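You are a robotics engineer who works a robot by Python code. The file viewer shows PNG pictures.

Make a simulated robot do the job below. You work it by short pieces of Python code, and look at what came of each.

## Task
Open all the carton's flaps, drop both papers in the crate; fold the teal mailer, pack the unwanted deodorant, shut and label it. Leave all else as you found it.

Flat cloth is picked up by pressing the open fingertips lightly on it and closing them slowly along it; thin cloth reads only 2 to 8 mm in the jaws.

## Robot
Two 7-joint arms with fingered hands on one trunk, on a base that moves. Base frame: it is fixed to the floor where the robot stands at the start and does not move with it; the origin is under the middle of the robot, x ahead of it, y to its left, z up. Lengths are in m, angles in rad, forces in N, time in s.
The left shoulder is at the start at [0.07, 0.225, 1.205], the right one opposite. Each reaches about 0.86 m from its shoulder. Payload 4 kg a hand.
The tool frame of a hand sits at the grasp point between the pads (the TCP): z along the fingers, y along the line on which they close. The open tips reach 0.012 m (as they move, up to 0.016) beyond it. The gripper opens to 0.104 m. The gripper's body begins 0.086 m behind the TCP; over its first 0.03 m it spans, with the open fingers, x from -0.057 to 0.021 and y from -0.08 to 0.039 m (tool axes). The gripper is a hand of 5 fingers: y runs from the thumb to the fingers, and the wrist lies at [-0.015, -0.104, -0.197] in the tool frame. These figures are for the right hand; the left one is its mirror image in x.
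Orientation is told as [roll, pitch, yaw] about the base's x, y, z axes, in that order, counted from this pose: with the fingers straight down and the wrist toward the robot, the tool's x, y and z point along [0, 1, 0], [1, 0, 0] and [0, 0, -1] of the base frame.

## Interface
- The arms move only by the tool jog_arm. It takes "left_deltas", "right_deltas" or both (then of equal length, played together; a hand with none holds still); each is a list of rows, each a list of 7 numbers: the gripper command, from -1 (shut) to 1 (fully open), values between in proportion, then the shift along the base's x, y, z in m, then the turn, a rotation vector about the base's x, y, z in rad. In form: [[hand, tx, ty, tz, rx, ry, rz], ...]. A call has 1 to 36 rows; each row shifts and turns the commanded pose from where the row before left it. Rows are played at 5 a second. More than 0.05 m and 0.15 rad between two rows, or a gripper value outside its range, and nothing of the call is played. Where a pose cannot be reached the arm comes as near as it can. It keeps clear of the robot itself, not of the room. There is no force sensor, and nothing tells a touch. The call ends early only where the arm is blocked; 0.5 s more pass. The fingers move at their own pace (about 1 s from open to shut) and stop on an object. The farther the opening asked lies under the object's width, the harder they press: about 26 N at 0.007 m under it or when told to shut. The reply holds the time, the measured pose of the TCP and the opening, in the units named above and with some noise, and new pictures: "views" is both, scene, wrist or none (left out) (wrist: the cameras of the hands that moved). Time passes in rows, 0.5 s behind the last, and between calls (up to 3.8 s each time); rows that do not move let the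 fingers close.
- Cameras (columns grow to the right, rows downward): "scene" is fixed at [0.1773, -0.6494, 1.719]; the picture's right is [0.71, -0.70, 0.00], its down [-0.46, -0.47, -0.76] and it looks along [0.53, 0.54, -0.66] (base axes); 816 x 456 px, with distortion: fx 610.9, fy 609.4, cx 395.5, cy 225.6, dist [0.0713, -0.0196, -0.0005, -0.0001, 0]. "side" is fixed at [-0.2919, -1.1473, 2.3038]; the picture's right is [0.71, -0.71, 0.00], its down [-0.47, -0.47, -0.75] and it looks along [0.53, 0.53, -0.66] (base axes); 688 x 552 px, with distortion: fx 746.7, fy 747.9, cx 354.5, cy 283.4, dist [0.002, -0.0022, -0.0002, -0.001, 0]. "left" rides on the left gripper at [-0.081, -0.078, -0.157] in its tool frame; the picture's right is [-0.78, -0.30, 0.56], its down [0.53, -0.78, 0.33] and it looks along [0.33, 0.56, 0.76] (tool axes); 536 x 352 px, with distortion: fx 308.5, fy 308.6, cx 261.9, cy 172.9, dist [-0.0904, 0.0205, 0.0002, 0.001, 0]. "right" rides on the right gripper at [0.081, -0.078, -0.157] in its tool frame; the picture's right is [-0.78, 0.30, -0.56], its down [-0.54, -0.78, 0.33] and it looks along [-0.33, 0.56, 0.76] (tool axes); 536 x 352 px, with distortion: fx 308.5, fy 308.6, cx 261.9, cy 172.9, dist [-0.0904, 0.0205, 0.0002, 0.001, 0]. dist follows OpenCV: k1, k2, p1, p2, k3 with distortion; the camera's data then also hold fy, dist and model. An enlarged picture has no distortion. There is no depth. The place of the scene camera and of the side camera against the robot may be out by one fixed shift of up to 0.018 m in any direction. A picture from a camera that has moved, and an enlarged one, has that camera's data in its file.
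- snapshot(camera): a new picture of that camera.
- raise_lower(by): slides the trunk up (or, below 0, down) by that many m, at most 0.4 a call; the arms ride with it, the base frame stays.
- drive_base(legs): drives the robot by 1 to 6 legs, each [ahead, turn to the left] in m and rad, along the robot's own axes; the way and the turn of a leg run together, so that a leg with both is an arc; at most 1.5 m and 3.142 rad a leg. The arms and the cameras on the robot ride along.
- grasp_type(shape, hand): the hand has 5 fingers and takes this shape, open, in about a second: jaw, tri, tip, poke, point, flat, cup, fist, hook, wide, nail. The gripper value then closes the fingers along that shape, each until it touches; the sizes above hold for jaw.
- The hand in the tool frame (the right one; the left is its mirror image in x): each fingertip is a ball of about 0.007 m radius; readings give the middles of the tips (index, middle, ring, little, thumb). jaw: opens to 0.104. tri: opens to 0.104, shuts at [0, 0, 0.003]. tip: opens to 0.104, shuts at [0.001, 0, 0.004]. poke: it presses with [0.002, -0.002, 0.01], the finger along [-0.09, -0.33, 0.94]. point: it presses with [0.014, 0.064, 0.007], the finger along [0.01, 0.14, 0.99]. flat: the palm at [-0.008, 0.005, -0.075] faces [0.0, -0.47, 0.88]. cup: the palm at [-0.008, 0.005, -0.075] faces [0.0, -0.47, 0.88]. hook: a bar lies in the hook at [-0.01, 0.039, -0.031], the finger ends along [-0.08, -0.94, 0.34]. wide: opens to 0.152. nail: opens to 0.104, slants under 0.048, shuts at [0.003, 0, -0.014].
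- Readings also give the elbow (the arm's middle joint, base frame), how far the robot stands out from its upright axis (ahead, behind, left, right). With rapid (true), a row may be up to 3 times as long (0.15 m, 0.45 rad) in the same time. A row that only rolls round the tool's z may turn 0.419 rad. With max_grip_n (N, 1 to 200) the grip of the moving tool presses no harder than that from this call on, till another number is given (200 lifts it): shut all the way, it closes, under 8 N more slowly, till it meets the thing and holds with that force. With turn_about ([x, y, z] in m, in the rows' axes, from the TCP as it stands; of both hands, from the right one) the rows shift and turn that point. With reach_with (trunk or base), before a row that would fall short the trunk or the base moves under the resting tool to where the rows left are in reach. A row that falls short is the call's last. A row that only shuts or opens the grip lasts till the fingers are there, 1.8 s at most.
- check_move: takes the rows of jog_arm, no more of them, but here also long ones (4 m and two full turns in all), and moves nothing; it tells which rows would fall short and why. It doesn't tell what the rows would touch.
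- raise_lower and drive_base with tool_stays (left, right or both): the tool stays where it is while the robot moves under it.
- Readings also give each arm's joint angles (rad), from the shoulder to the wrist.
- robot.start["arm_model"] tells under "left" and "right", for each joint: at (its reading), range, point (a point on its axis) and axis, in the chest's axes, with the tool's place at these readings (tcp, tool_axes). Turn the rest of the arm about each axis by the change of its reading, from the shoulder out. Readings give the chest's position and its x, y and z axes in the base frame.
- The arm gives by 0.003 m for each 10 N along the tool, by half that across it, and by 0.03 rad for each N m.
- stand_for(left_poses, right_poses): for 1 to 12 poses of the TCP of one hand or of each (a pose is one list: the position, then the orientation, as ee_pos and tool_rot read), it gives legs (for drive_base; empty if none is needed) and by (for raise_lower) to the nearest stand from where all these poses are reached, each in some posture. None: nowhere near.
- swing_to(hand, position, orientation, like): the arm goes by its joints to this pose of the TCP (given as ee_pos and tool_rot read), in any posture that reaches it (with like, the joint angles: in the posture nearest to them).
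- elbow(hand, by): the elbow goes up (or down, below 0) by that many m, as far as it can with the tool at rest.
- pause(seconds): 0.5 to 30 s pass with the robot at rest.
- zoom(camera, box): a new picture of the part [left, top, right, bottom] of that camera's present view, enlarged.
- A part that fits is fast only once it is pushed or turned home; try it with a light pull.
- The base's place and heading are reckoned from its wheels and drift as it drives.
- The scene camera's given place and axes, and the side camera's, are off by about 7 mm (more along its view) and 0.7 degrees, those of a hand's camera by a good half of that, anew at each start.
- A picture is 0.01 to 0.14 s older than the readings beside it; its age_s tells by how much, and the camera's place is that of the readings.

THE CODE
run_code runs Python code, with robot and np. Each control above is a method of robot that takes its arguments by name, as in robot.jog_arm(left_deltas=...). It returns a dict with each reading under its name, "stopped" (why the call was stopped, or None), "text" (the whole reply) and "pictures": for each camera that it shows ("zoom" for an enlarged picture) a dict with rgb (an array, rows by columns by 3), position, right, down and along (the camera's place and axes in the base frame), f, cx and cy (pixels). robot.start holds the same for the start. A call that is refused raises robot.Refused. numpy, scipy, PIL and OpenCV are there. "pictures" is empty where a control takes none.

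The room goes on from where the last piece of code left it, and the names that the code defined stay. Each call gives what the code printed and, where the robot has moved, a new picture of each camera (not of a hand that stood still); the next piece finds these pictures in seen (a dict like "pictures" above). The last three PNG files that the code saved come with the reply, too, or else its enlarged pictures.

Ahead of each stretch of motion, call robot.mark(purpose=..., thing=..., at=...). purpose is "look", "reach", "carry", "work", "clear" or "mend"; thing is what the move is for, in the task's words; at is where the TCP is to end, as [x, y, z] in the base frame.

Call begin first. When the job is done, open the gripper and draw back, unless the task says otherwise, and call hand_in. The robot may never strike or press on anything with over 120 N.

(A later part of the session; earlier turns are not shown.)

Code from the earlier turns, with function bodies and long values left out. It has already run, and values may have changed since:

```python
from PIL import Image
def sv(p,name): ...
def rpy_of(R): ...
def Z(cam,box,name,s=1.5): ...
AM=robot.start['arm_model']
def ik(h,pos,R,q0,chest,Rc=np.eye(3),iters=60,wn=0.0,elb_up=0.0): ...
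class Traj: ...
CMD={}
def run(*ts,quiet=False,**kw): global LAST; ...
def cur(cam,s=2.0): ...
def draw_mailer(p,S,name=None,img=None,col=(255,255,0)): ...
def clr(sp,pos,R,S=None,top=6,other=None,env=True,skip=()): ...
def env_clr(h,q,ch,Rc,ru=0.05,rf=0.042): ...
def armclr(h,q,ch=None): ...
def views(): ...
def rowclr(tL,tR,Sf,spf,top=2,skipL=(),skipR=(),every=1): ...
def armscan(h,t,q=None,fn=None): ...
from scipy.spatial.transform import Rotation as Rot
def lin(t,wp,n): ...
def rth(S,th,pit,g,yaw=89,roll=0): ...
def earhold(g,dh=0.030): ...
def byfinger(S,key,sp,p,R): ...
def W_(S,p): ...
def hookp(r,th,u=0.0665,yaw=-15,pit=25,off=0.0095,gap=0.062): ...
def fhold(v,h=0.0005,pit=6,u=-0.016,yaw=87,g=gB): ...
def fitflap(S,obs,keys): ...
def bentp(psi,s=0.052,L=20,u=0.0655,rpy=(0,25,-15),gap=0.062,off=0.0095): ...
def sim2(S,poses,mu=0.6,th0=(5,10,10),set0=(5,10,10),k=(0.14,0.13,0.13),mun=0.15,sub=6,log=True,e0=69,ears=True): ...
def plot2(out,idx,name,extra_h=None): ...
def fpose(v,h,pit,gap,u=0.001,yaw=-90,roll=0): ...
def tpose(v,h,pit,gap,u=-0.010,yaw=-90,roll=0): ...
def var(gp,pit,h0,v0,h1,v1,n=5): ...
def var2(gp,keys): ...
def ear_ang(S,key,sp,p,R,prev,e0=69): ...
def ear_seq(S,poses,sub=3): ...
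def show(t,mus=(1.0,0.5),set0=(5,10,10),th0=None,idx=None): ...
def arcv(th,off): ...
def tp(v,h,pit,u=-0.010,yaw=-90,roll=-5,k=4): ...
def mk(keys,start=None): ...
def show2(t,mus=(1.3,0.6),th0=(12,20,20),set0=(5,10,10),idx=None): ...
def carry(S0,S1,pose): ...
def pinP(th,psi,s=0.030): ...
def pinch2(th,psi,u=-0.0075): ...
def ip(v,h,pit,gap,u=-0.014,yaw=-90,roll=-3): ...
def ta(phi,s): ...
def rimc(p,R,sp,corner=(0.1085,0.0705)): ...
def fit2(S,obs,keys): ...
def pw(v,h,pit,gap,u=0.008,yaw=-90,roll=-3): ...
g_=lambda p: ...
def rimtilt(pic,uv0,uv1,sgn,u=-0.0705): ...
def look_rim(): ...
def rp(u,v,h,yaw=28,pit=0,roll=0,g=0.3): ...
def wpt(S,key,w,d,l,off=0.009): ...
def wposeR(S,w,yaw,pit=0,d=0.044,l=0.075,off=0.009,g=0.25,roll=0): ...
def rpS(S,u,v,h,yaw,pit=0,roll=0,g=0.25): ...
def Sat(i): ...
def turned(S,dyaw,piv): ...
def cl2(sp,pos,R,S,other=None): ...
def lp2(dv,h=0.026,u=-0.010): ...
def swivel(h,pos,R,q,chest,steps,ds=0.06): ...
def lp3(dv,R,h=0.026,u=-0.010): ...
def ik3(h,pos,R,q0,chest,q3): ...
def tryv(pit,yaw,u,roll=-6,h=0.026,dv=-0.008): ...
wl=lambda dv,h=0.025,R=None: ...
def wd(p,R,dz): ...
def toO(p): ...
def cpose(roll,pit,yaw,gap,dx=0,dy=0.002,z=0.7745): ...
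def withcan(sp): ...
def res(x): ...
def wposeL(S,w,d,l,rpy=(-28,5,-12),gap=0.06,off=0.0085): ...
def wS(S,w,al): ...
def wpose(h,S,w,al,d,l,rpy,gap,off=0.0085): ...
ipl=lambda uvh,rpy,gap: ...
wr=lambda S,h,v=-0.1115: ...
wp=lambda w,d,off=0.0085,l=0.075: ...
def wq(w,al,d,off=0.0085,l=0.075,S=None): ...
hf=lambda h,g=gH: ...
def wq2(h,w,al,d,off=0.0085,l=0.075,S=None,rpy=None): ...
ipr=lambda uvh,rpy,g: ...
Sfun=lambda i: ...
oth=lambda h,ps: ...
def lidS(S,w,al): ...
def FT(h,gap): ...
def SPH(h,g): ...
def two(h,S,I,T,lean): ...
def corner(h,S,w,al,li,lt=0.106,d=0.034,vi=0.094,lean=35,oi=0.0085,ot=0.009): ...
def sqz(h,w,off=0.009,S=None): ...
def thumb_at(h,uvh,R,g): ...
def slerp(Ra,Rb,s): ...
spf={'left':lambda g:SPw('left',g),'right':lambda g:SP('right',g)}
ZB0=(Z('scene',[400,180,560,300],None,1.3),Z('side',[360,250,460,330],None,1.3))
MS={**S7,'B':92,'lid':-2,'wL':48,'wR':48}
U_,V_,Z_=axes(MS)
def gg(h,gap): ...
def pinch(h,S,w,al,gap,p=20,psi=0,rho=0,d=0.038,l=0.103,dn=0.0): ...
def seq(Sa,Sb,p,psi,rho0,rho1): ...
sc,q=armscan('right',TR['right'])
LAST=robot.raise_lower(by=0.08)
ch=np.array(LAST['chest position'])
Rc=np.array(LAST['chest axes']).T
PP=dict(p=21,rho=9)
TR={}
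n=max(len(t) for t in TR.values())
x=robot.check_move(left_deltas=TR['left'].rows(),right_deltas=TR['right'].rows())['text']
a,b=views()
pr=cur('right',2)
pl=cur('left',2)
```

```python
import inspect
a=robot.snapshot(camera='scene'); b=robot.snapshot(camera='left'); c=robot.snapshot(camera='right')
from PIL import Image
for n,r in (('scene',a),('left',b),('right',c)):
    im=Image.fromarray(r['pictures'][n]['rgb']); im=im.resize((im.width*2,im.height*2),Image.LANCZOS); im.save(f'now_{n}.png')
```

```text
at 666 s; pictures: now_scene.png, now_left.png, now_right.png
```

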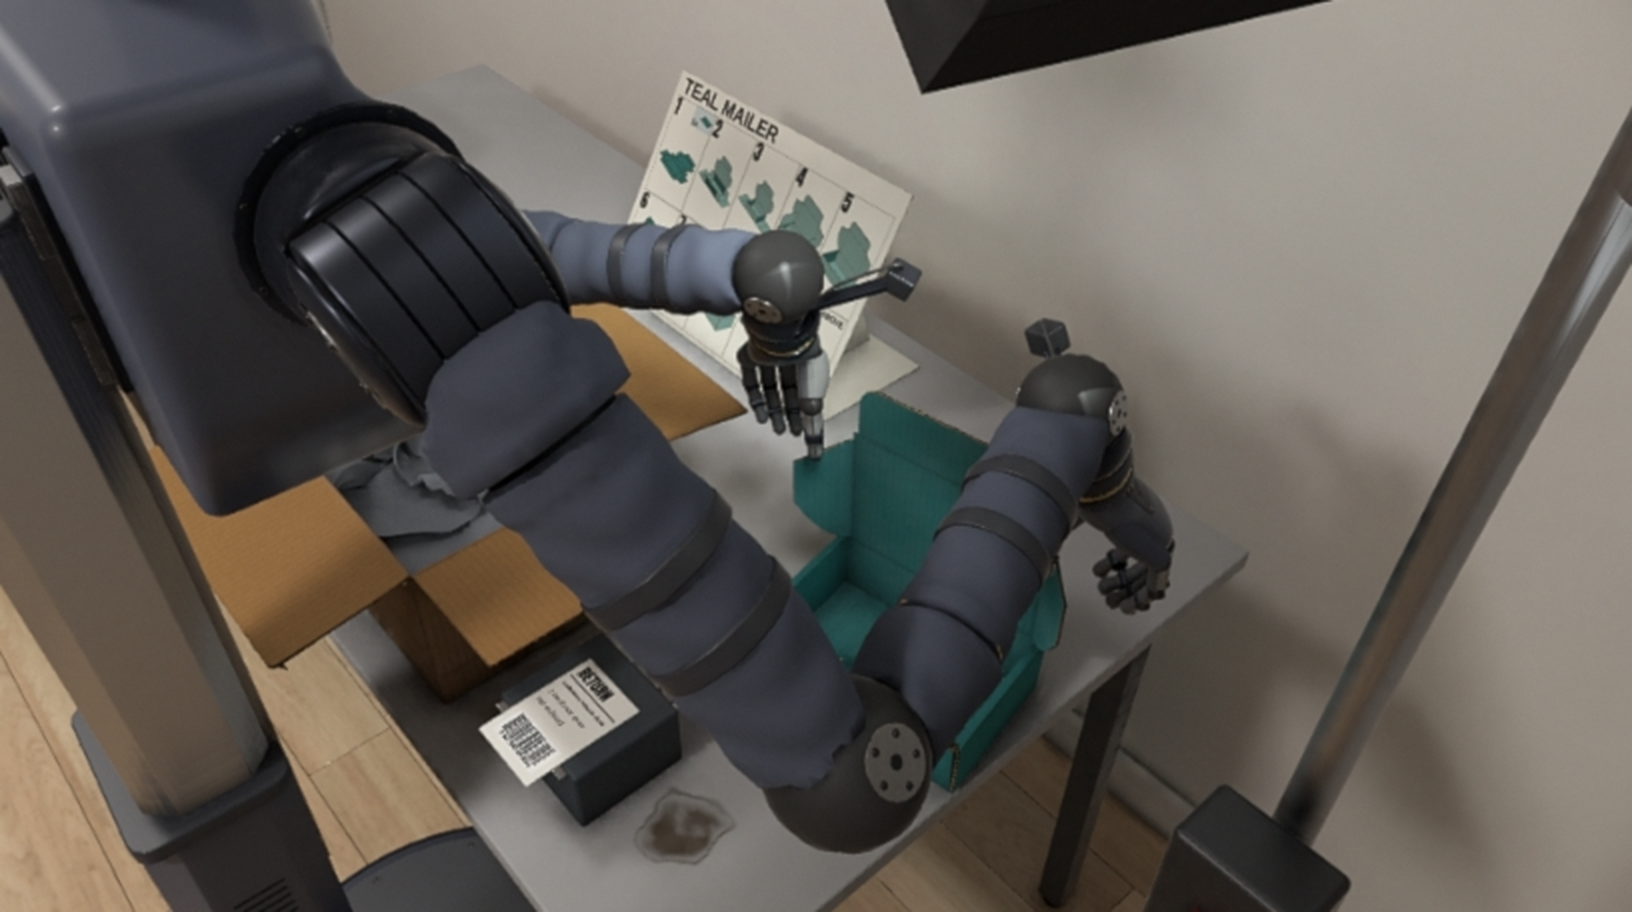

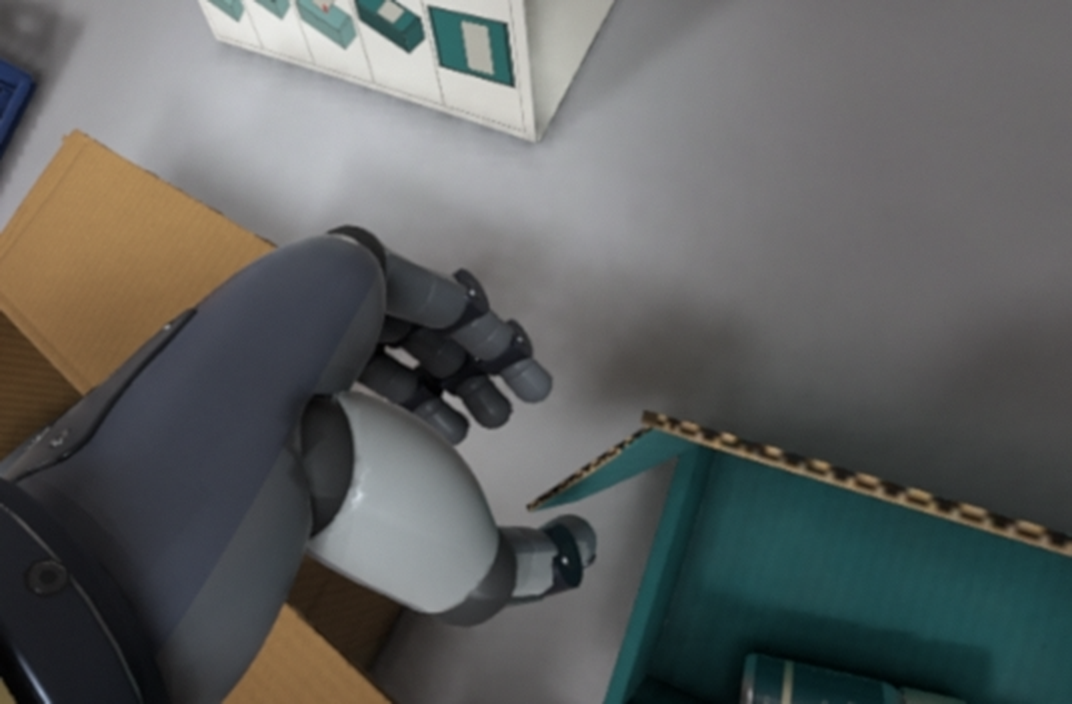

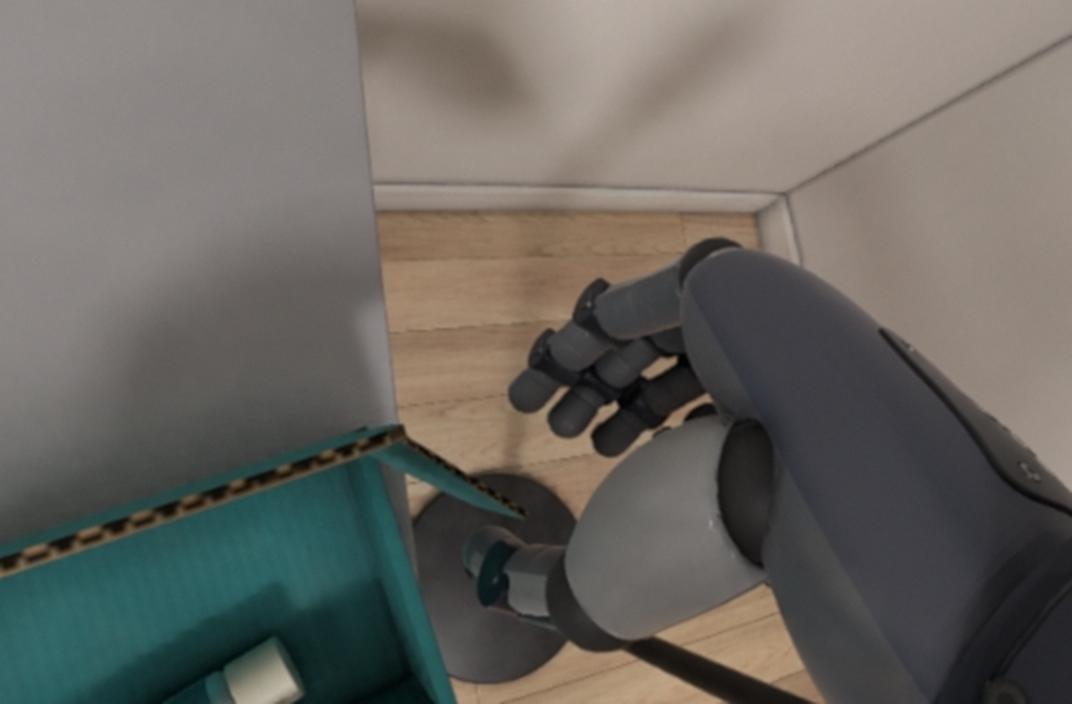

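```python
S1={**MS,'lid':-1}
off={'left':np.array([0.0014,0.0008,0.0022]),'right':np.array([0.0023,-0.001,-0.0013])}
for h in('left','right'):
    P,R,g=pinch(h,MS,47,1,0.038,p=21,psi=0,rho=9)
    print(h,np.round(P+off[h]-CMD[h][0],4),np.round(np.degrees(Rot.from_matrix(R@CMD[h][1].T).as_rotvec()),1),g, np.round(R[:,2],3))
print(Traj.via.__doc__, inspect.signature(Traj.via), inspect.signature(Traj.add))
print(spf)
tL=Traj('left'); tR=Traj('right')
for t in (tL,tR):
    P,R,g=pinch(t.h,MS,47,1,0.038,p=21,psi=0,rho=9); lin(t,(P+off[t.h],R,g),4)
rowclr(tL,tR,lidS(MS,47,1),spf,top=3)
print(np.round(LAST['left_joint angles'],2),np.round(LAST['right_joint angles'],2))
print([ (np.round(j['range'],2)) for j in AM['left']['joints']] if 'joints' in AM['left'] else AM['left'].keys())
```

```text
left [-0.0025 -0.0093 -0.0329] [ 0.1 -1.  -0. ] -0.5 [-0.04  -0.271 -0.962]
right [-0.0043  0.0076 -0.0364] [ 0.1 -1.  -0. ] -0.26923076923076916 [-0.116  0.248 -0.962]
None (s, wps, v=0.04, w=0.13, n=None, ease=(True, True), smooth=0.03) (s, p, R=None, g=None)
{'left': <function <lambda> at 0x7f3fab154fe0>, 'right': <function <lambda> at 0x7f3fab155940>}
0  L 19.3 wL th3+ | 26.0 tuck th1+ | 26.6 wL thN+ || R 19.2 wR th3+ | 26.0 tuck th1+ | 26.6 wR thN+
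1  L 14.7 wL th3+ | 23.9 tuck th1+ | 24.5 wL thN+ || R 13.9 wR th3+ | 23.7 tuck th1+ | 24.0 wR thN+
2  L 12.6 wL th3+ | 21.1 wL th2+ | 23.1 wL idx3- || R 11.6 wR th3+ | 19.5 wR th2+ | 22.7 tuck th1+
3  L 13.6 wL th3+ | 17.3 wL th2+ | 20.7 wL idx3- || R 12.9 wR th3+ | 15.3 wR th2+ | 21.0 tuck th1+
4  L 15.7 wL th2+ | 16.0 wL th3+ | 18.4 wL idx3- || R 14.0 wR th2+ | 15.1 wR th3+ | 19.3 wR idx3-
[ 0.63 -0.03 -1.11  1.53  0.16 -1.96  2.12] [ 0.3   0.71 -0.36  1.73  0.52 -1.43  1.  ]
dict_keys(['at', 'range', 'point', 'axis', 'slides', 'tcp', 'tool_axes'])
at 666 s; pictures: none, as the robot has not moved
```

```python
robot.mark(purpose='reach',thing='both wings of the mailer lid',at=[float(x) for x in tR.p[-1]])
tL=Traj('left'); tR=Traj('right')
for t in (tL,tR):
    P,R,g=pinch(t.h,MS,47,1,0.038,p=21,psi=0,rho=9); t.via([(P+off[t.h],R,g)],n=4)
run(tL,tR,views='none')
print(np.round(AM['left']['range'],2))
pl=cur('left',1.6); pr=cur('right',1.6)
il=draw_mailer(pl,lidS(MS,47,1)); ir=draw_mailer(pr,lidS(MS,47,1))
Image.fromarray(np.vstack([np.hstack([pl['rgb'],pr['rgb']]),np.hstack([il,ir])])).save('a.png')
```

```text
TEXT: ["left joints allow a turn about the tool's z of: [5.061, -1.047]", "right joints allow a turn about the tool's z of: [2.443, -2.443]"]
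t 667.1 stopped None chest [0.3468, 0.0568, 1.3705] base [0.3462, 0.0576, -0.084]
  left wide pos [0.7941, -0.0458, 0.9252] rpy [-7.  14.  52.9] gap 0.0386 err mm [-0.5 -0.9 -1.6] deg [ 0.3  0.3 -0.2]
    q [0.646, -0.031, -1.199, 1.445, 0.194, -1.861, 2.189] elbow [0.633, 0.2265, 1.1135]
  right jaw pos [0.8318, -0.3053, 0.9239] rpy [  7.6  13.8 -36.6] gap 0.0396 err mm [-1.8  1.   0.6] deg [-0.1 -0.2 -0.2]
    q [0.253, 0.682, -0.384, 1.693, 0.461, -1.335, 1.007] elbow [0.4637, -0.3831, 1.1215]
[[-1.15  2.97]
 [-0.4   2.57]
 [-2.57  2.57]
 [ 0.03  2.51]
 [-2.86  2.86]
 [-2.01  2.01]
 [-3.    3.  ]]
at 667 s; pictures: scene, right, left, side, a.png
```

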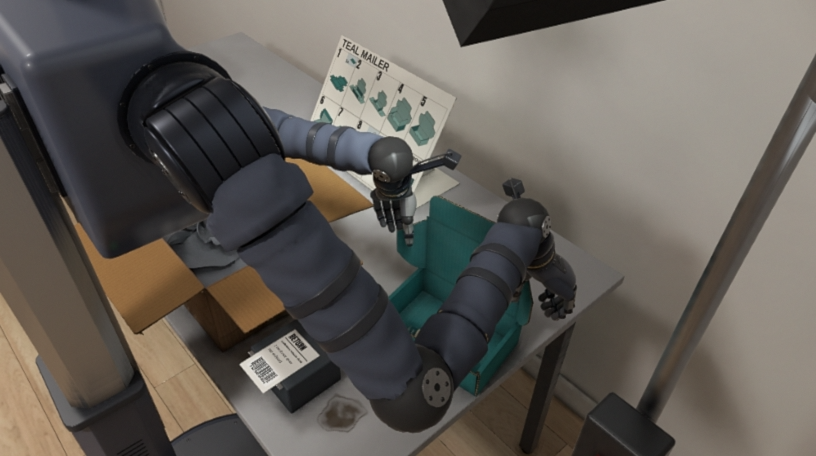

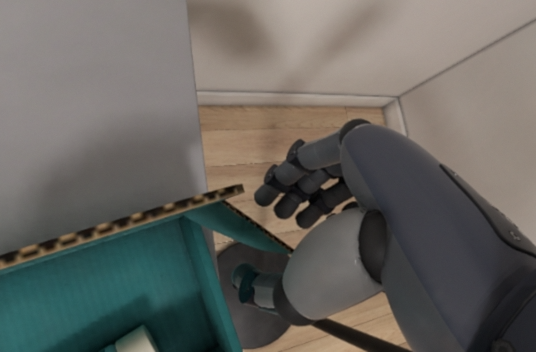

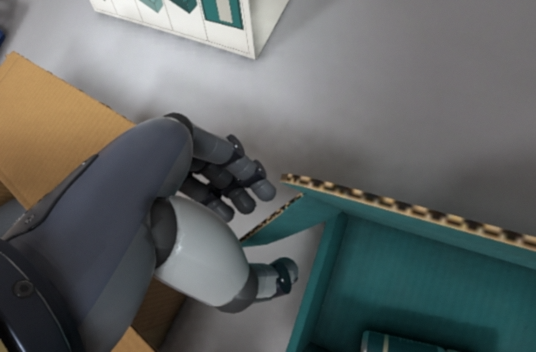

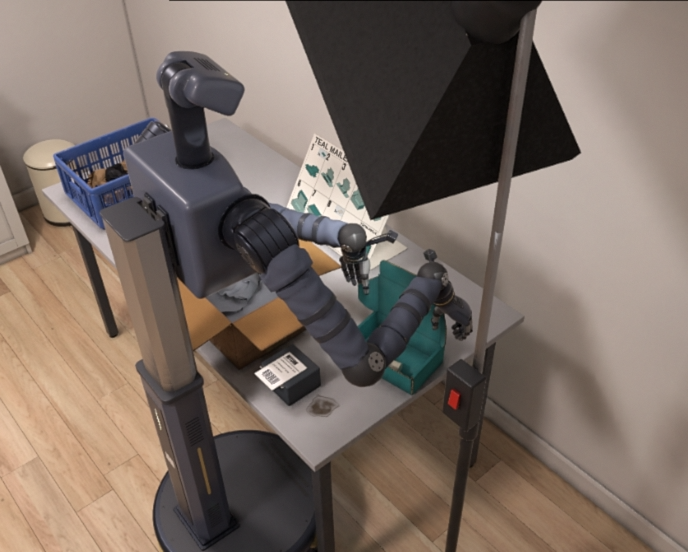

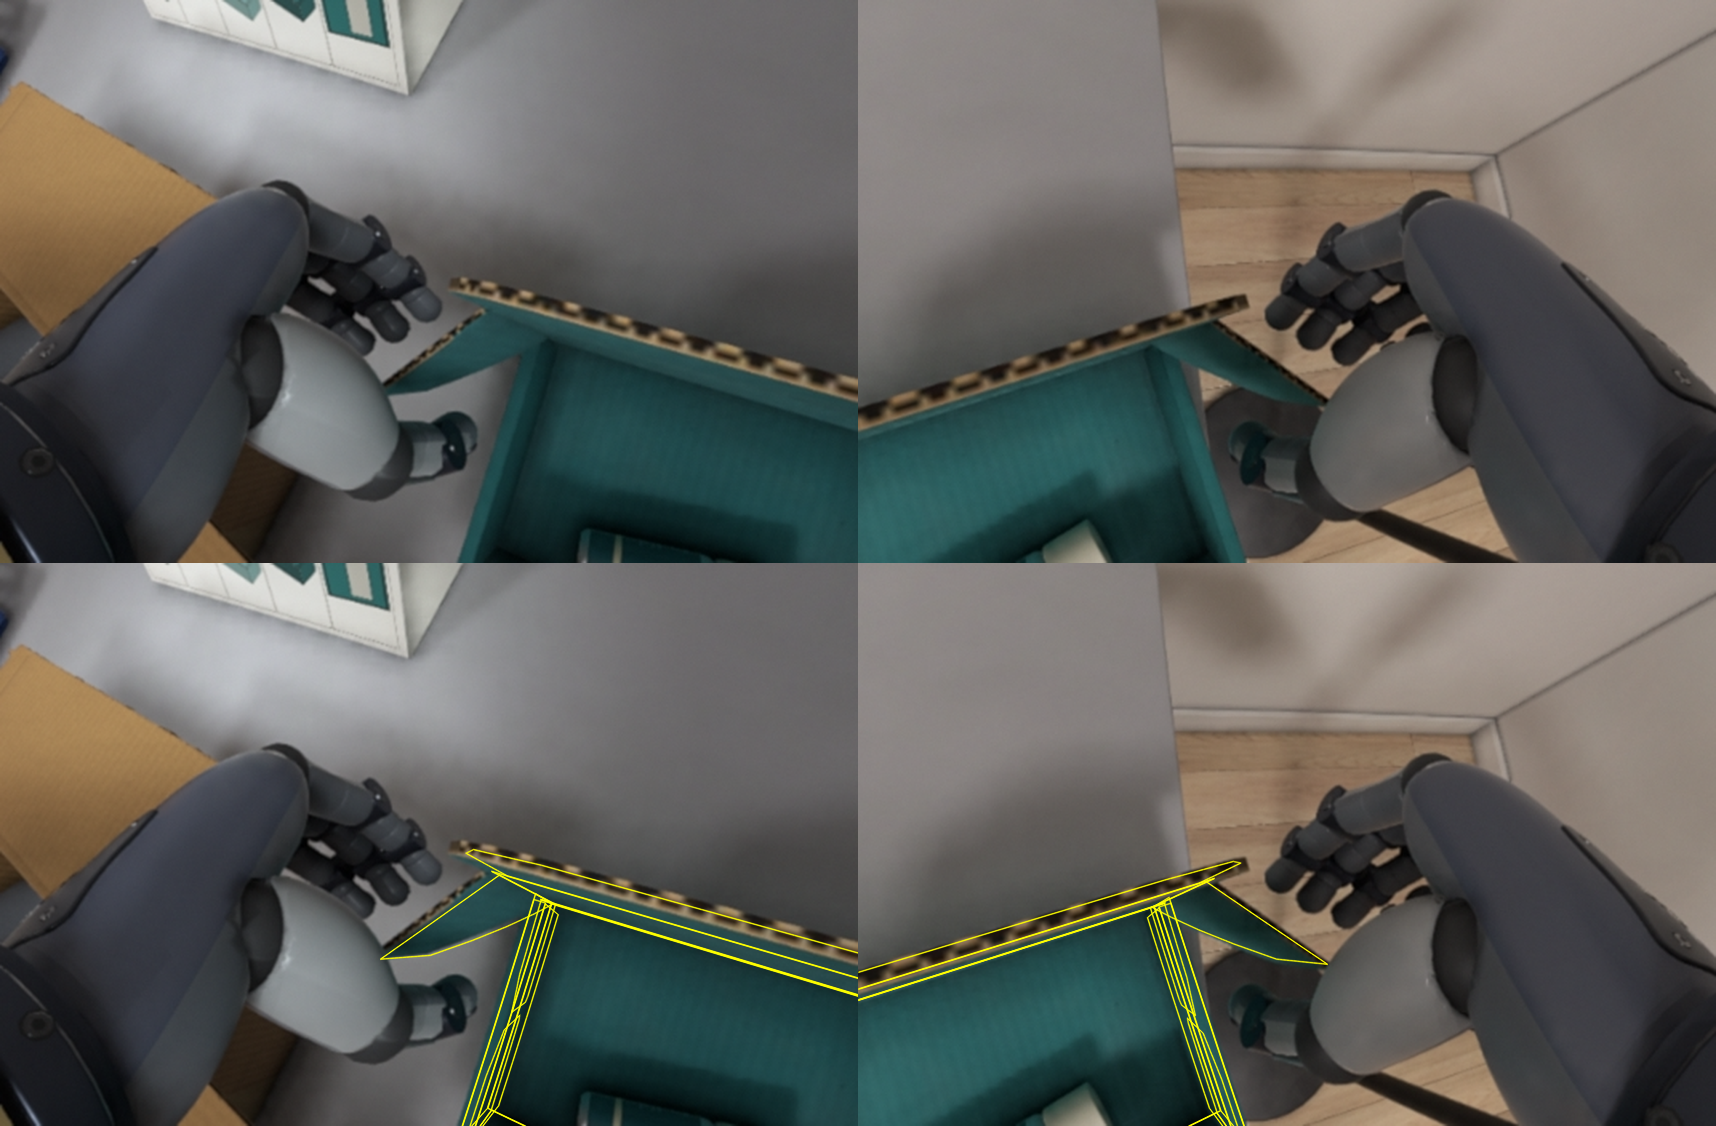

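```python
def plan_fold(Sb,psiL,psiR,w1=95,rho0=9,rho1=-6,als=(12,25,38,46),p=21,nf=9):
    T={h:Traj(h) for h in('left','right')}; Ss=[lidS(MS,47,1)]
    for t in T.values(): t.g[0]=-1.0
    for k in range(1,nf+1):
        s=k/nf; s=s*s*(3-2*s)*0.6+0.4*s
        S={**MS,**{q:MS[q]+s*(Sb[q]-MS[q]) for q in('cx','cy','yaw')}}; w=47+(w1-47)*s
        Ss.append(lidS(S,w,1))
        for h,ps in(('left',psiL),('right',psiR)):
            P,R,g=pinch(h,S,w,1,None,p=p,psi=ps*s,rho=rho0); T[h].add(P+off[h],R,-1.0)
    for al in als:
        Ss.append(lidS(Sb,w1,al))
        for h,ps in(('left',psiL),('right',psiR)):
            P,R,g=pinch(h,Sb,w1,al,None,p=p,psi=ps,rho=rho0+(rho1-rho0)*al/56); T[h].add(P+off[h],R,-1.0)
    return T,Ss
Sb={**MS,'cx':0.825,'cy':-0.18,'yaw':-3}
T,Ss=plan_fold(Sb,18,18,als=(6,12,18,24,30,36,42,48,54))
ch=np.array([0.3468,0.0568,1.3705])
for h in T:
    q=np.array(LAST[h+'_joint angles'])
    for i,(p,R) in enumerate(zip(T[h].p,T[h].R)):
        r=ik(h,p,R,q,ch,Rc); q=r[0]
        if i%3==0: print(h,i,np.round(p,3),np.round(np.degrees(rpy_of(R))),np.round(q,2),round(r[1],4), (armclr(h,q,ch)[0] if h=='right' else env_clr(h,q,ch,Rc,0.034,0.031)[0]))
rowclr(T['left'],T['right'],lambda i:Ss[i],spf,top=3,skipL=('wL',),skipR=('wR',),every=3)
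r=robot.check_move(left_deltas=T['left'].rows(),right_deltas=T['right'].rows()); print(r['text'][:900])
```

```text
left 0 [ 0.795 -0.045  0.927] [-8. 14. 53.] [ 0.64 -0.03 -1.2   1.46  0.19 -1.86  2.2 ] 0.0 161
left 3 [ 0.813 -0.054  0.927] [-9. 15. 58.] [ 0.66 -0.07 -1.16  1.36  0.19 -1.84  2.24] 0.0 164
left 6 [ 0.842 -0.068  0.927] [-10.  17.  65.] [ 0.7  -0.15 -1.09  1.2   0.18 -1.79  2.31] 0.0 172
left 9 [ 0.863 -0.079  0.927] [-10.  18.  71.] [ 0.74 -0.21 -1.05  1.06  0.18 -1.74  2.36] 0.0 181
left 12 [ 0.835 -0.077  0.91 ] [-22.  15.  67.] [ 0.61 -0.14 -1.19  1.26 -0.   -1.71  2.54] 0.0 150
left 15 [ 0.811 -0.076  0.885] [-35.  10.  64.] [ 0.52 -0.1  -1.35  1.29 -0.23 -1.64  2.75] 0.0 114
left 18 [ 0.796 -0.075  0.853] [-47.   5.  63.] [ 0.36 -0.13 -1.37  1.14 -0.6  -1.51  2.92] 0.0 71
right 0 [ 0.834 -0.306  0.923] [  8.  14. -36.] [ 0.26  0.68 -0.39  1.68  0.47 -1.33  1.  ] 0.0 131
right 3 [ 0.836 -0.302  0.923] [  9.  15. -48.] [ 0.26  0.62 -0.36  1.69  0.38 -1.42  1.18] 0.0 144
right 6 [ 0.844 -0.293  0.923] [ 10.  17. -65.] [ 0.28  0.52 -0.33  1.66  0.27 -1.55  1.44] 0.0 167
right 9 [ 0.854 -0.285  0.923] [ 10.  18. -77.] [ 0.31  0.45 -0.31  1.62  0.19 -1.62  1.61] 0.0001 186
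right 12 [ 0.825 -0.283  0.907] [ 22.  15. -73.] [ 0.06  0.49 -0.27  1.8   0.09 -1.38  1.73] 0.0 194
right 15 [ 0.801 -0.282  0.881] [ 35.  10. -70.] [-0.17  0.48 -0.23  1.84 -0.12 -1.02  1.89] 0.0 216
right 18 [ 0.786 -0.281  0.85 ] [ 47.   5. -69.] [-0.31  0.35 -0.16  1.72 -0.46 -0.61  2.1 ] 0.0 246
0  L 22.1 tuck th1+ | 23.5 lid idx3+ | 24.9 lid th2+ || R 22.2 tuck th1+ | 23.9 lid idx3+ | 24.8 lid th2+
3  L 22.5 tuck th1+ | 22.6 lid idx3+ | 24.3 lid idx2+ || R 22.2 tuck th1+ | 22.5 lid idx3+ | 24.4 lid idx2+
6  L 21.4 lid idx3+ | 21.7 lid idx2+ | 22.1 tuck th1+ || R 20.7 lid idx3+ | 21.2 lid idx2+ | 21.3 tuck th1+
9  L 19.9 lid idx2+ | 20.6 lid idx3+ | 21.2 tuck th1+ || R 19.1 lid idx2+ | 19.7 lid idx3+ | 20.2 tuck th1+
12  L 14.4 tuck th1+ | 18.8 lid idx2+ | 19.9 lid idx3+ || R 14.5 tuck th1+ | 18.9 lid idx2+ | 20.1 lid idx3+
15  L 7.7 tuck th1+ | 16.3 tuck th2+ | 17.9 lid idx2+ || R 8.9 tuck th1+ | 17.6 tuck th2+ | 17.9 lid th1+
18  L 0.9 tuck th1+ | 1.8 flapR palm- | 3.1 L1 ringN- || R -0.3 R ringN+ | -0.3 R1 ringN- | 2.3 R ring3-
every row is in reach
left fingertips at the last pose, as now bent (base frame): [[0.813, -0.056, 0.852], [0.803, -0.051, 0.84], [0.79, -0.045, 0.831], [0.774, -0.034, 0.828], [0.785, -0.101, 0.852]]
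right fingertips at the last pose, as now bent (base frame): [[0.8, -0.302, 0.851], [0.789, -0.305, 0.838], [0.775, -0.31, 0.829], [0.758, -0.319, 0.826], [0.776, -0.254, 0.851]]
at 667 s; pictures: scene, side
```

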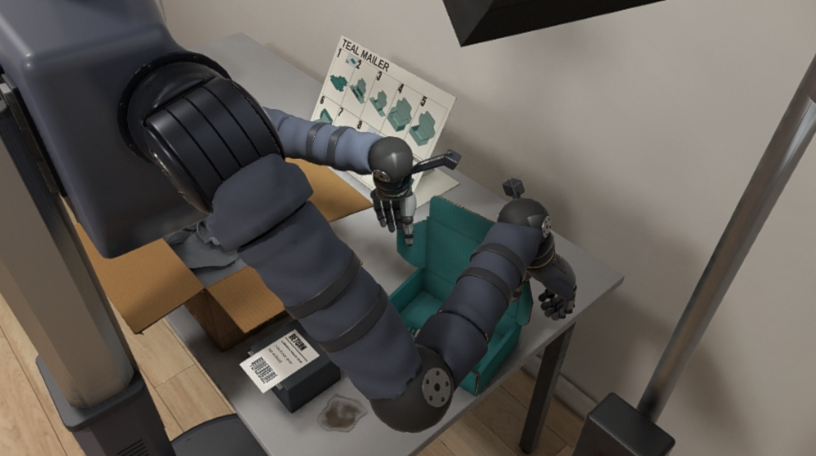

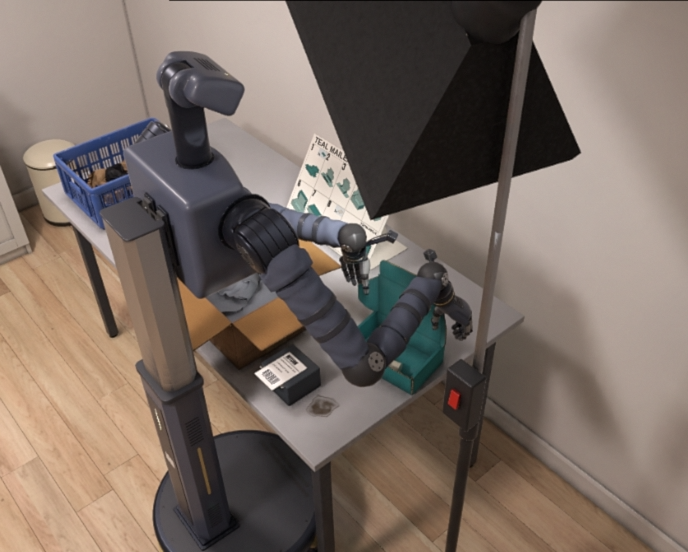

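```python
robot.mark(purpose='reach',thing='both wings of the mailer lid',at=[float(x) for x in CMD['right'][0]])
tL=Traj('left'); tR=Traj('right')
for t in (tL,tR):
    t.add(g=-1.0); t.hold(2)
run(tL,tR,views='none',max_grip_n=26)
def both(S,name='a.png',s=1.6):
    pl=cur('left',s); pr=cur('right',s)
    il=draw_mailer(pl,S); ir=draw_mailer(pr,S)
    Image.fromarray(np.vstack([np.hstack([pl['rgb'],pr['rgb']]),np.hstack([il,ir])])).save(name); return pl,pr
pl,pr=both(lidS(MS,47,1))
print(LAST['text'][:1500])
```

```text
Traceback (most recent call last):
  File "code404", line 4, in <module>
    t.add(g=-1.0); t.hold(2)
    ~~~~~^^^^^^^^
TypeError: Traj.add() missing 1 required positional argument: 'p'
at 667 s; pictures: none, as the robot has not moved
```

```python
tL=Traj('left'); tR=Traj('right')
for t in (tL,tR):
    t.add(t.p[-1],t.R[-1],-1.0); t.hold(2)
run(tL,tR,views='none',max_grip_n=26)
def both(S,name='a.png',s=1.6):
    pl=cur('left',s); pr=cur('right',s)
    il=draw_mailer(pl,S); ir=draw_mailer(pr,S)
    Image.fromarray(np.vstack([np.hstack([pl['rgb'],pr['rgb']]),np.hstack([il,ir])])).save(name); return pl,pr
pl,pr=both(lidS(MS,47,1))
print(LAST['text'][:1500])
```

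```text
TEXT: ["left joints allow a turn about the tool's z of: [5.061, -1.047]", "right joints allow a turn about the tool's z of: [2.443, -2.443]"]
t 669.7 stopped None chest [0.3467, 0.0566, 1.3705] base [0.3462, 0.0576, -0.084]
  left wide pos [0.7943, -0.0447, 0.9265] rpy [-7.  13.5 52.9] gap 0.0 err mm [-0.3  0.2 -0.3] deg [ 0.7  0.1 -0.2]
    q [0.646, -0.031, -1.201, 1.445, 0.188, -1.866, 2.192] elbow [0.6372, 0.2313, 1.1139]
  right jaw pos [0.8323, -0.3064, 0.9248] rpy [  7.4  13.5 -36.7] gap 0.0 err mm [-1.3 -0.1  1.5] deg [-0.4 -0.4 -0.3]
    q [0.251, 0.682, -0.384, 1.695, 0.454, -1.335, 1.011] elbow [0.4637, -0.3831, 1.1215]
time_s: 669.7
left_ee_pos: [0.7943, -0.0447, 0.9265]
left_tool_rot: [-0.122, 0.236, 0.924]
left_finger_gap: 0.0
left_shape: wide
left_fingertips: [[-0.0059, 0.0055, 0.0048], [0.011, 0.0049, 0.0042], [0.0273, -0.0003, -0.0009], [0.0437, 0.0018, -0.0124], [-0.0019, -0.0081, 0.0016]]
left_joint angles: [0.646, -0.031, -1.201, 1.445, 0.188, -1.866, 2.192]
left_elbow: [0.6372, 0.2313, 1.1139]
right_ee_pos: [0.8323, -0.3064, 0.9248]
right_tool_rot: [0.13, 0.235, -0.641]
right_finger_gap: 0.0
right_shape: jaw
right_fingertips: [[0.0062, 0.003, 0.0044], [-0.0061, 0.0036, 0.0042], [-0.0278, -0.0014, -0.0004], [-0.0433, 0.0024, -0.0117], [0.0015, -0.009, 0.0028]]
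right_joint angles: [0.251, 0.682, -0.384, 1.695, 0.454, -1.335, 1.011]
right_elbow: [0.4637, -0.3831, 1.1215]
left joints allow a turn about the tool's z of: [5.061, -1.047]
right joints allow a turn about the tool's z of: [2.443, -2.443]
trunk travel left (down, up): [-0.867, 0.073]
robot x, y, heading: [0.3462, 0.0576, -0.084]
stands out: [0.569, 0.27, 0.308, 0.506]
chest position: [0.3467, 0.0566, 1.3705]
chest axes: [[0.9965, -0.0842, -0.0001], [0.0842, 0.9965, 0.0002], [0.0001, -0.0002, 1.0]]
at 670 s; pictures: scene, right, left, side, a.png
```

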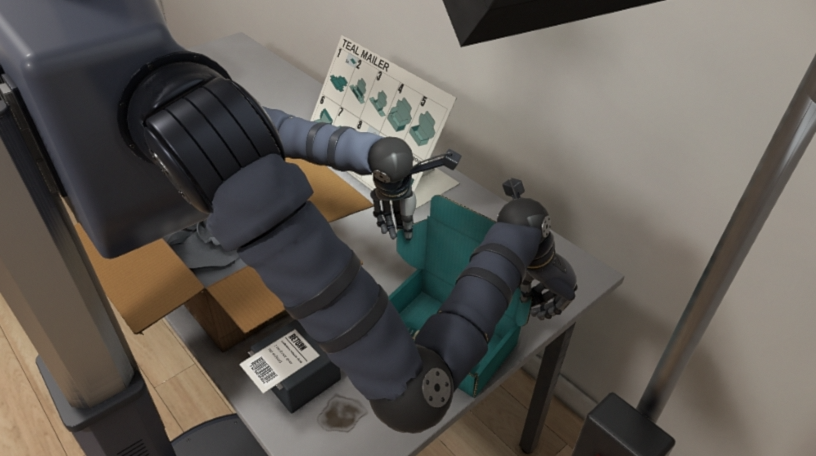

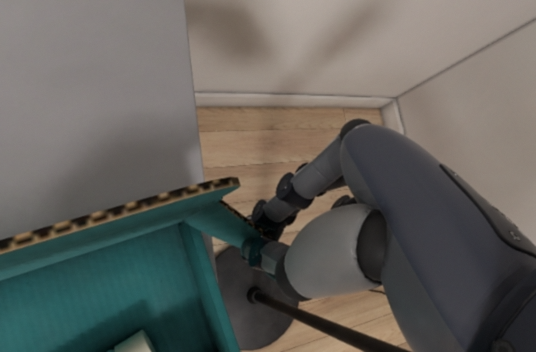

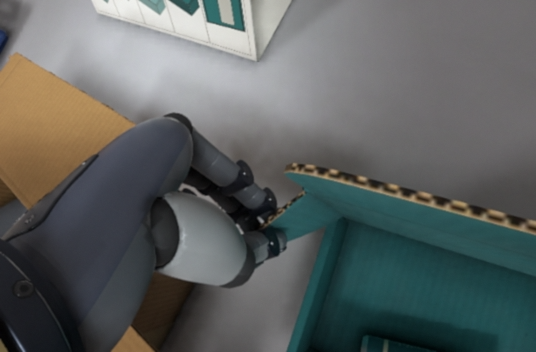

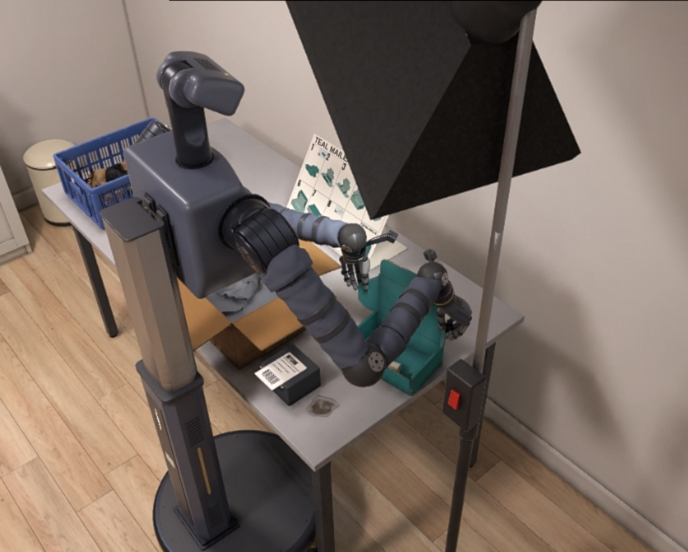

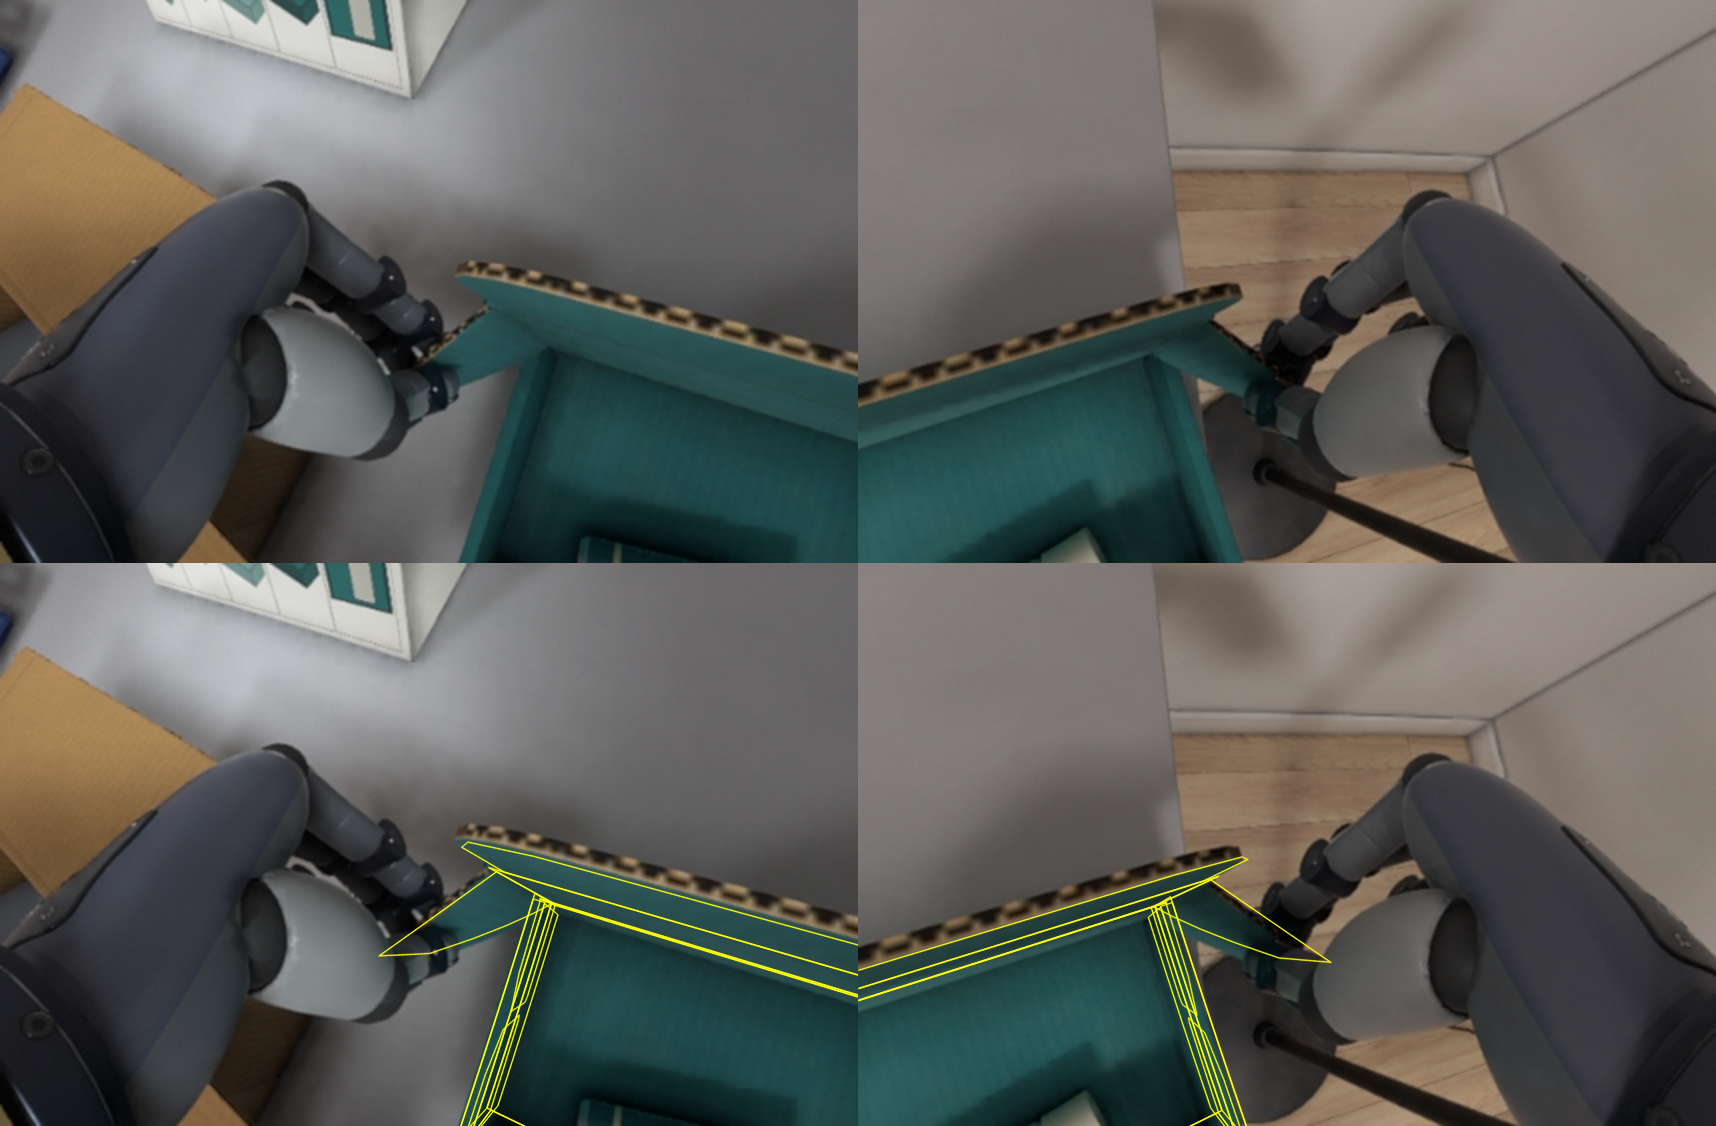

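```python
T,Ss=plan_fold(Sb,18,18,als=(),nf=10)
robot.mark(purpose='work',thing='fold the lid wings in',at=[float(x) for x in T['right'].p[-1]])
run(T['left'],T['right'],views='none')
pl,pr=both(Ss[-1])
print(LAST['left_fingertips'],LAST['right_fingertips'])
```

```text
TEXT: ["left joints allow a turn about the tool's z of: [4.014, -0.349]", "right joints allow a turn about the tool's z of: [1.745, -1.396]"]
t 672.2 stopped None chest [0.3447, 0.0572, 1.3707] base [0.3462, 0.0576, -0.084]
  left wide pos [0.863, -0.0744, 0.9258] rpy [-9.9 17.4 71.2] gap 0.0 err mm [-0.4  4.4 -0.8] deg [1.2 0.  0.6]
    q [0.901, -0.155, -1.326, 1.04, 0.504, -1.688, 2.534] elbow [0.6842, 0.1832, 1.1737]
  right jaw pos [0.8494, -0.2885, 0.9258] rpy [  9.8  17.6 -77.4] gap 0.0 err mm [-4.2 -3.7  2.7] deg [-0.9  0.3 -0.7]
    q [0.307, 0.449, -0.312, 1.63, 0.178, -1.635, 1.613] elbow [0.4952, -0.3164, 1.0929]
[[-0.0061, 0.0069, 0.0045], [0.012, 0.0031, 0.0023], [0.0263, -0.0007, 0.0], [0.0437, 0.0018, -0.0124], [-0.0024, -0.0078, 0.0024]] [[0.0073, 0.0051, 0.0056], [-0.0106, 0.0032, 0.0038], [-0.0278, -0.0014, -0.0004], [-0.0433, 0.0024, -0.0117], [0.0031, -0.0092, 0.0032]]
at 672 s; pictures: scene, right, left, side, a.png
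```

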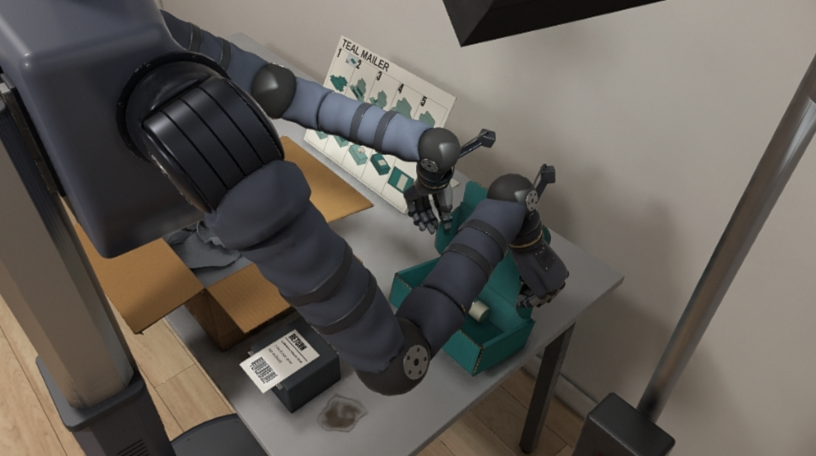

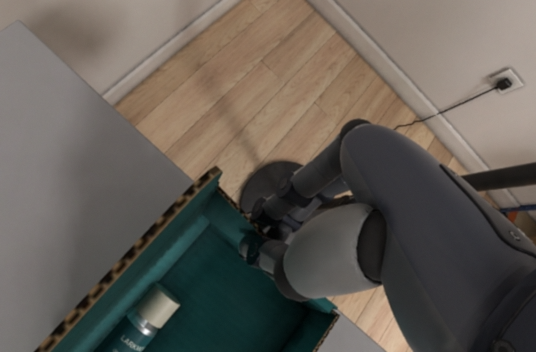

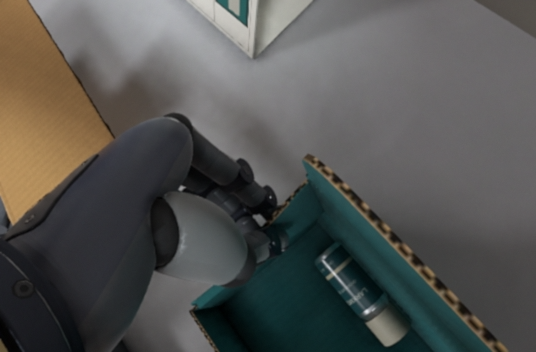

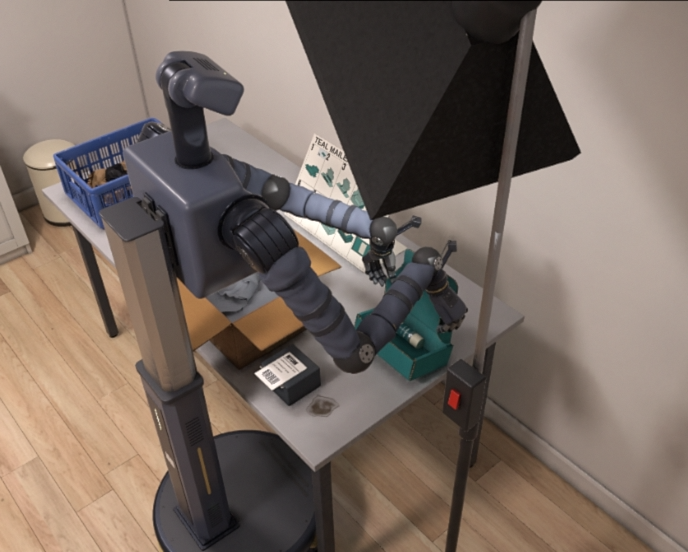

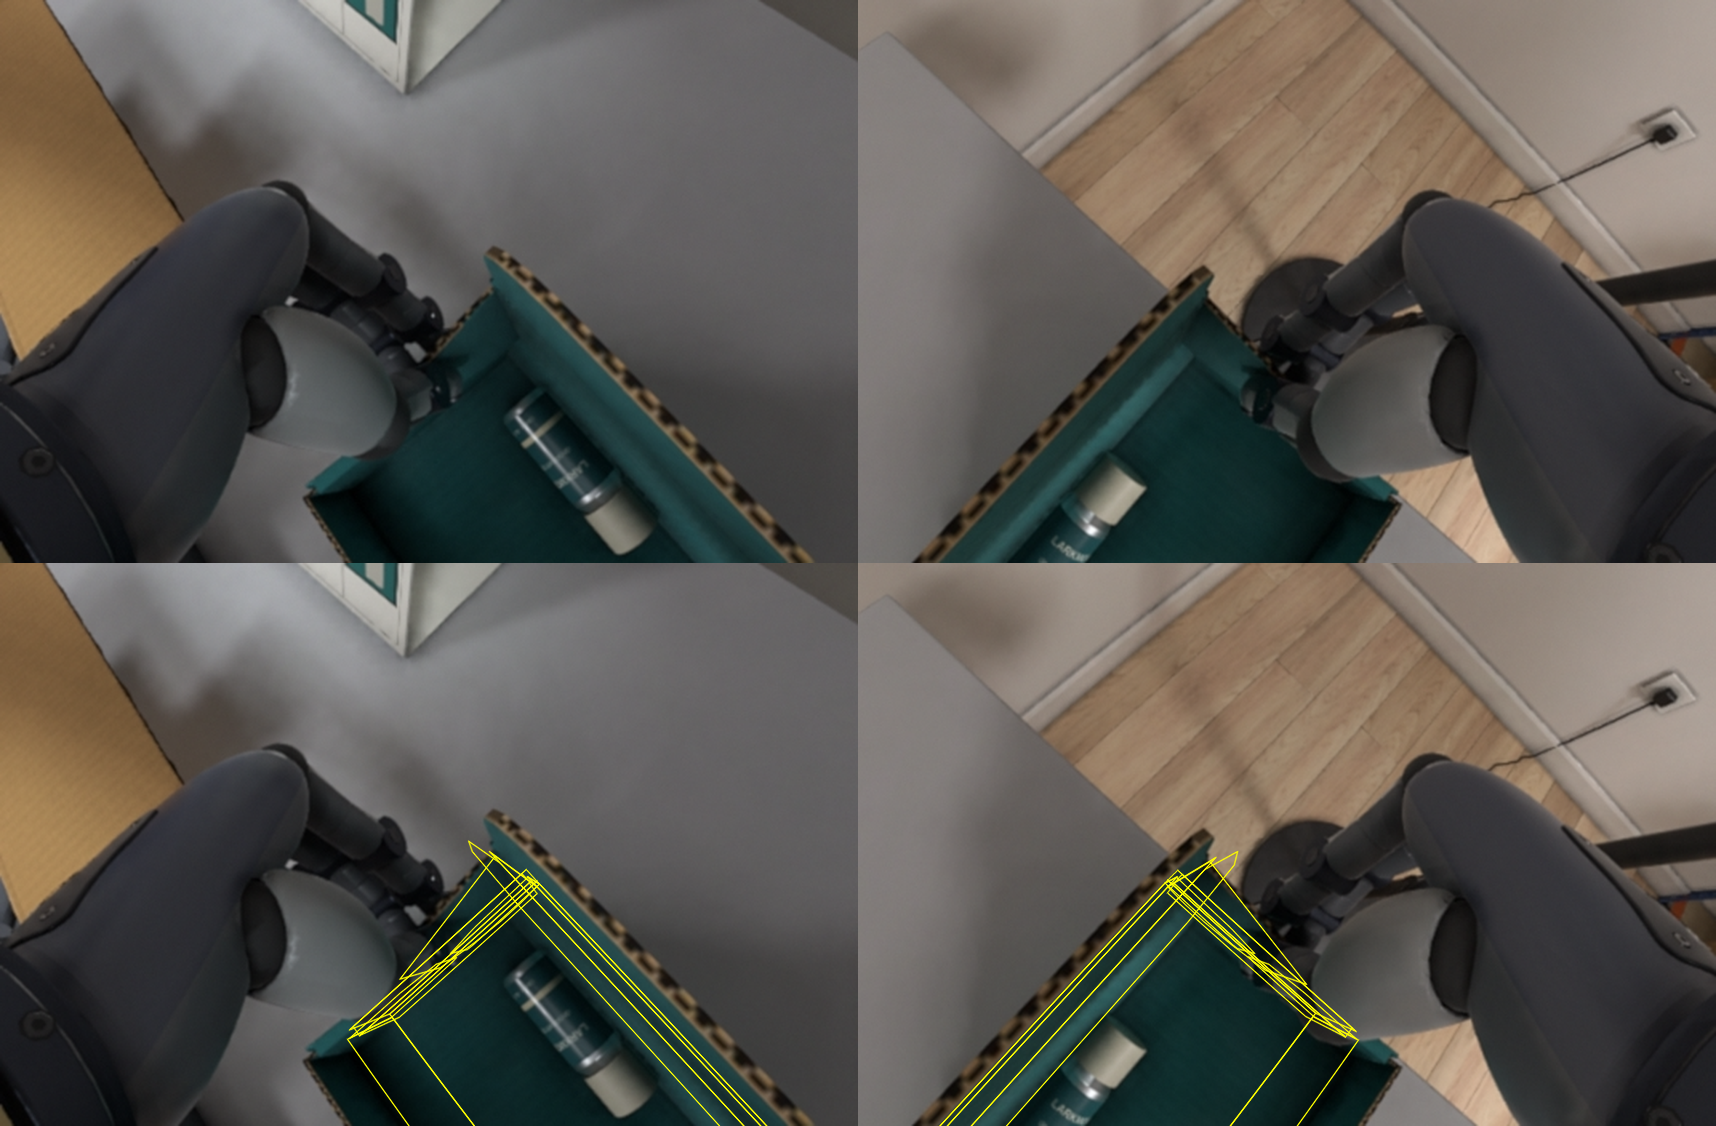

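```python
ps=Z('scene',[380,170,600,400],None,1.4); pd=Z('side',[340,240,480,400],None,1.4)
print(ps['rgb'].shape,pd['rgb'].shape)
sv(ps,'a.png'); sv(pd,'b.png')
Image.fromarray(draw_mailer(ps,Ss[-1])).save('c.png')
```

```text
(634, 1142, 3) (767, 963, 3)
at 672 s; pictures: a.png, b.png, c.png
```

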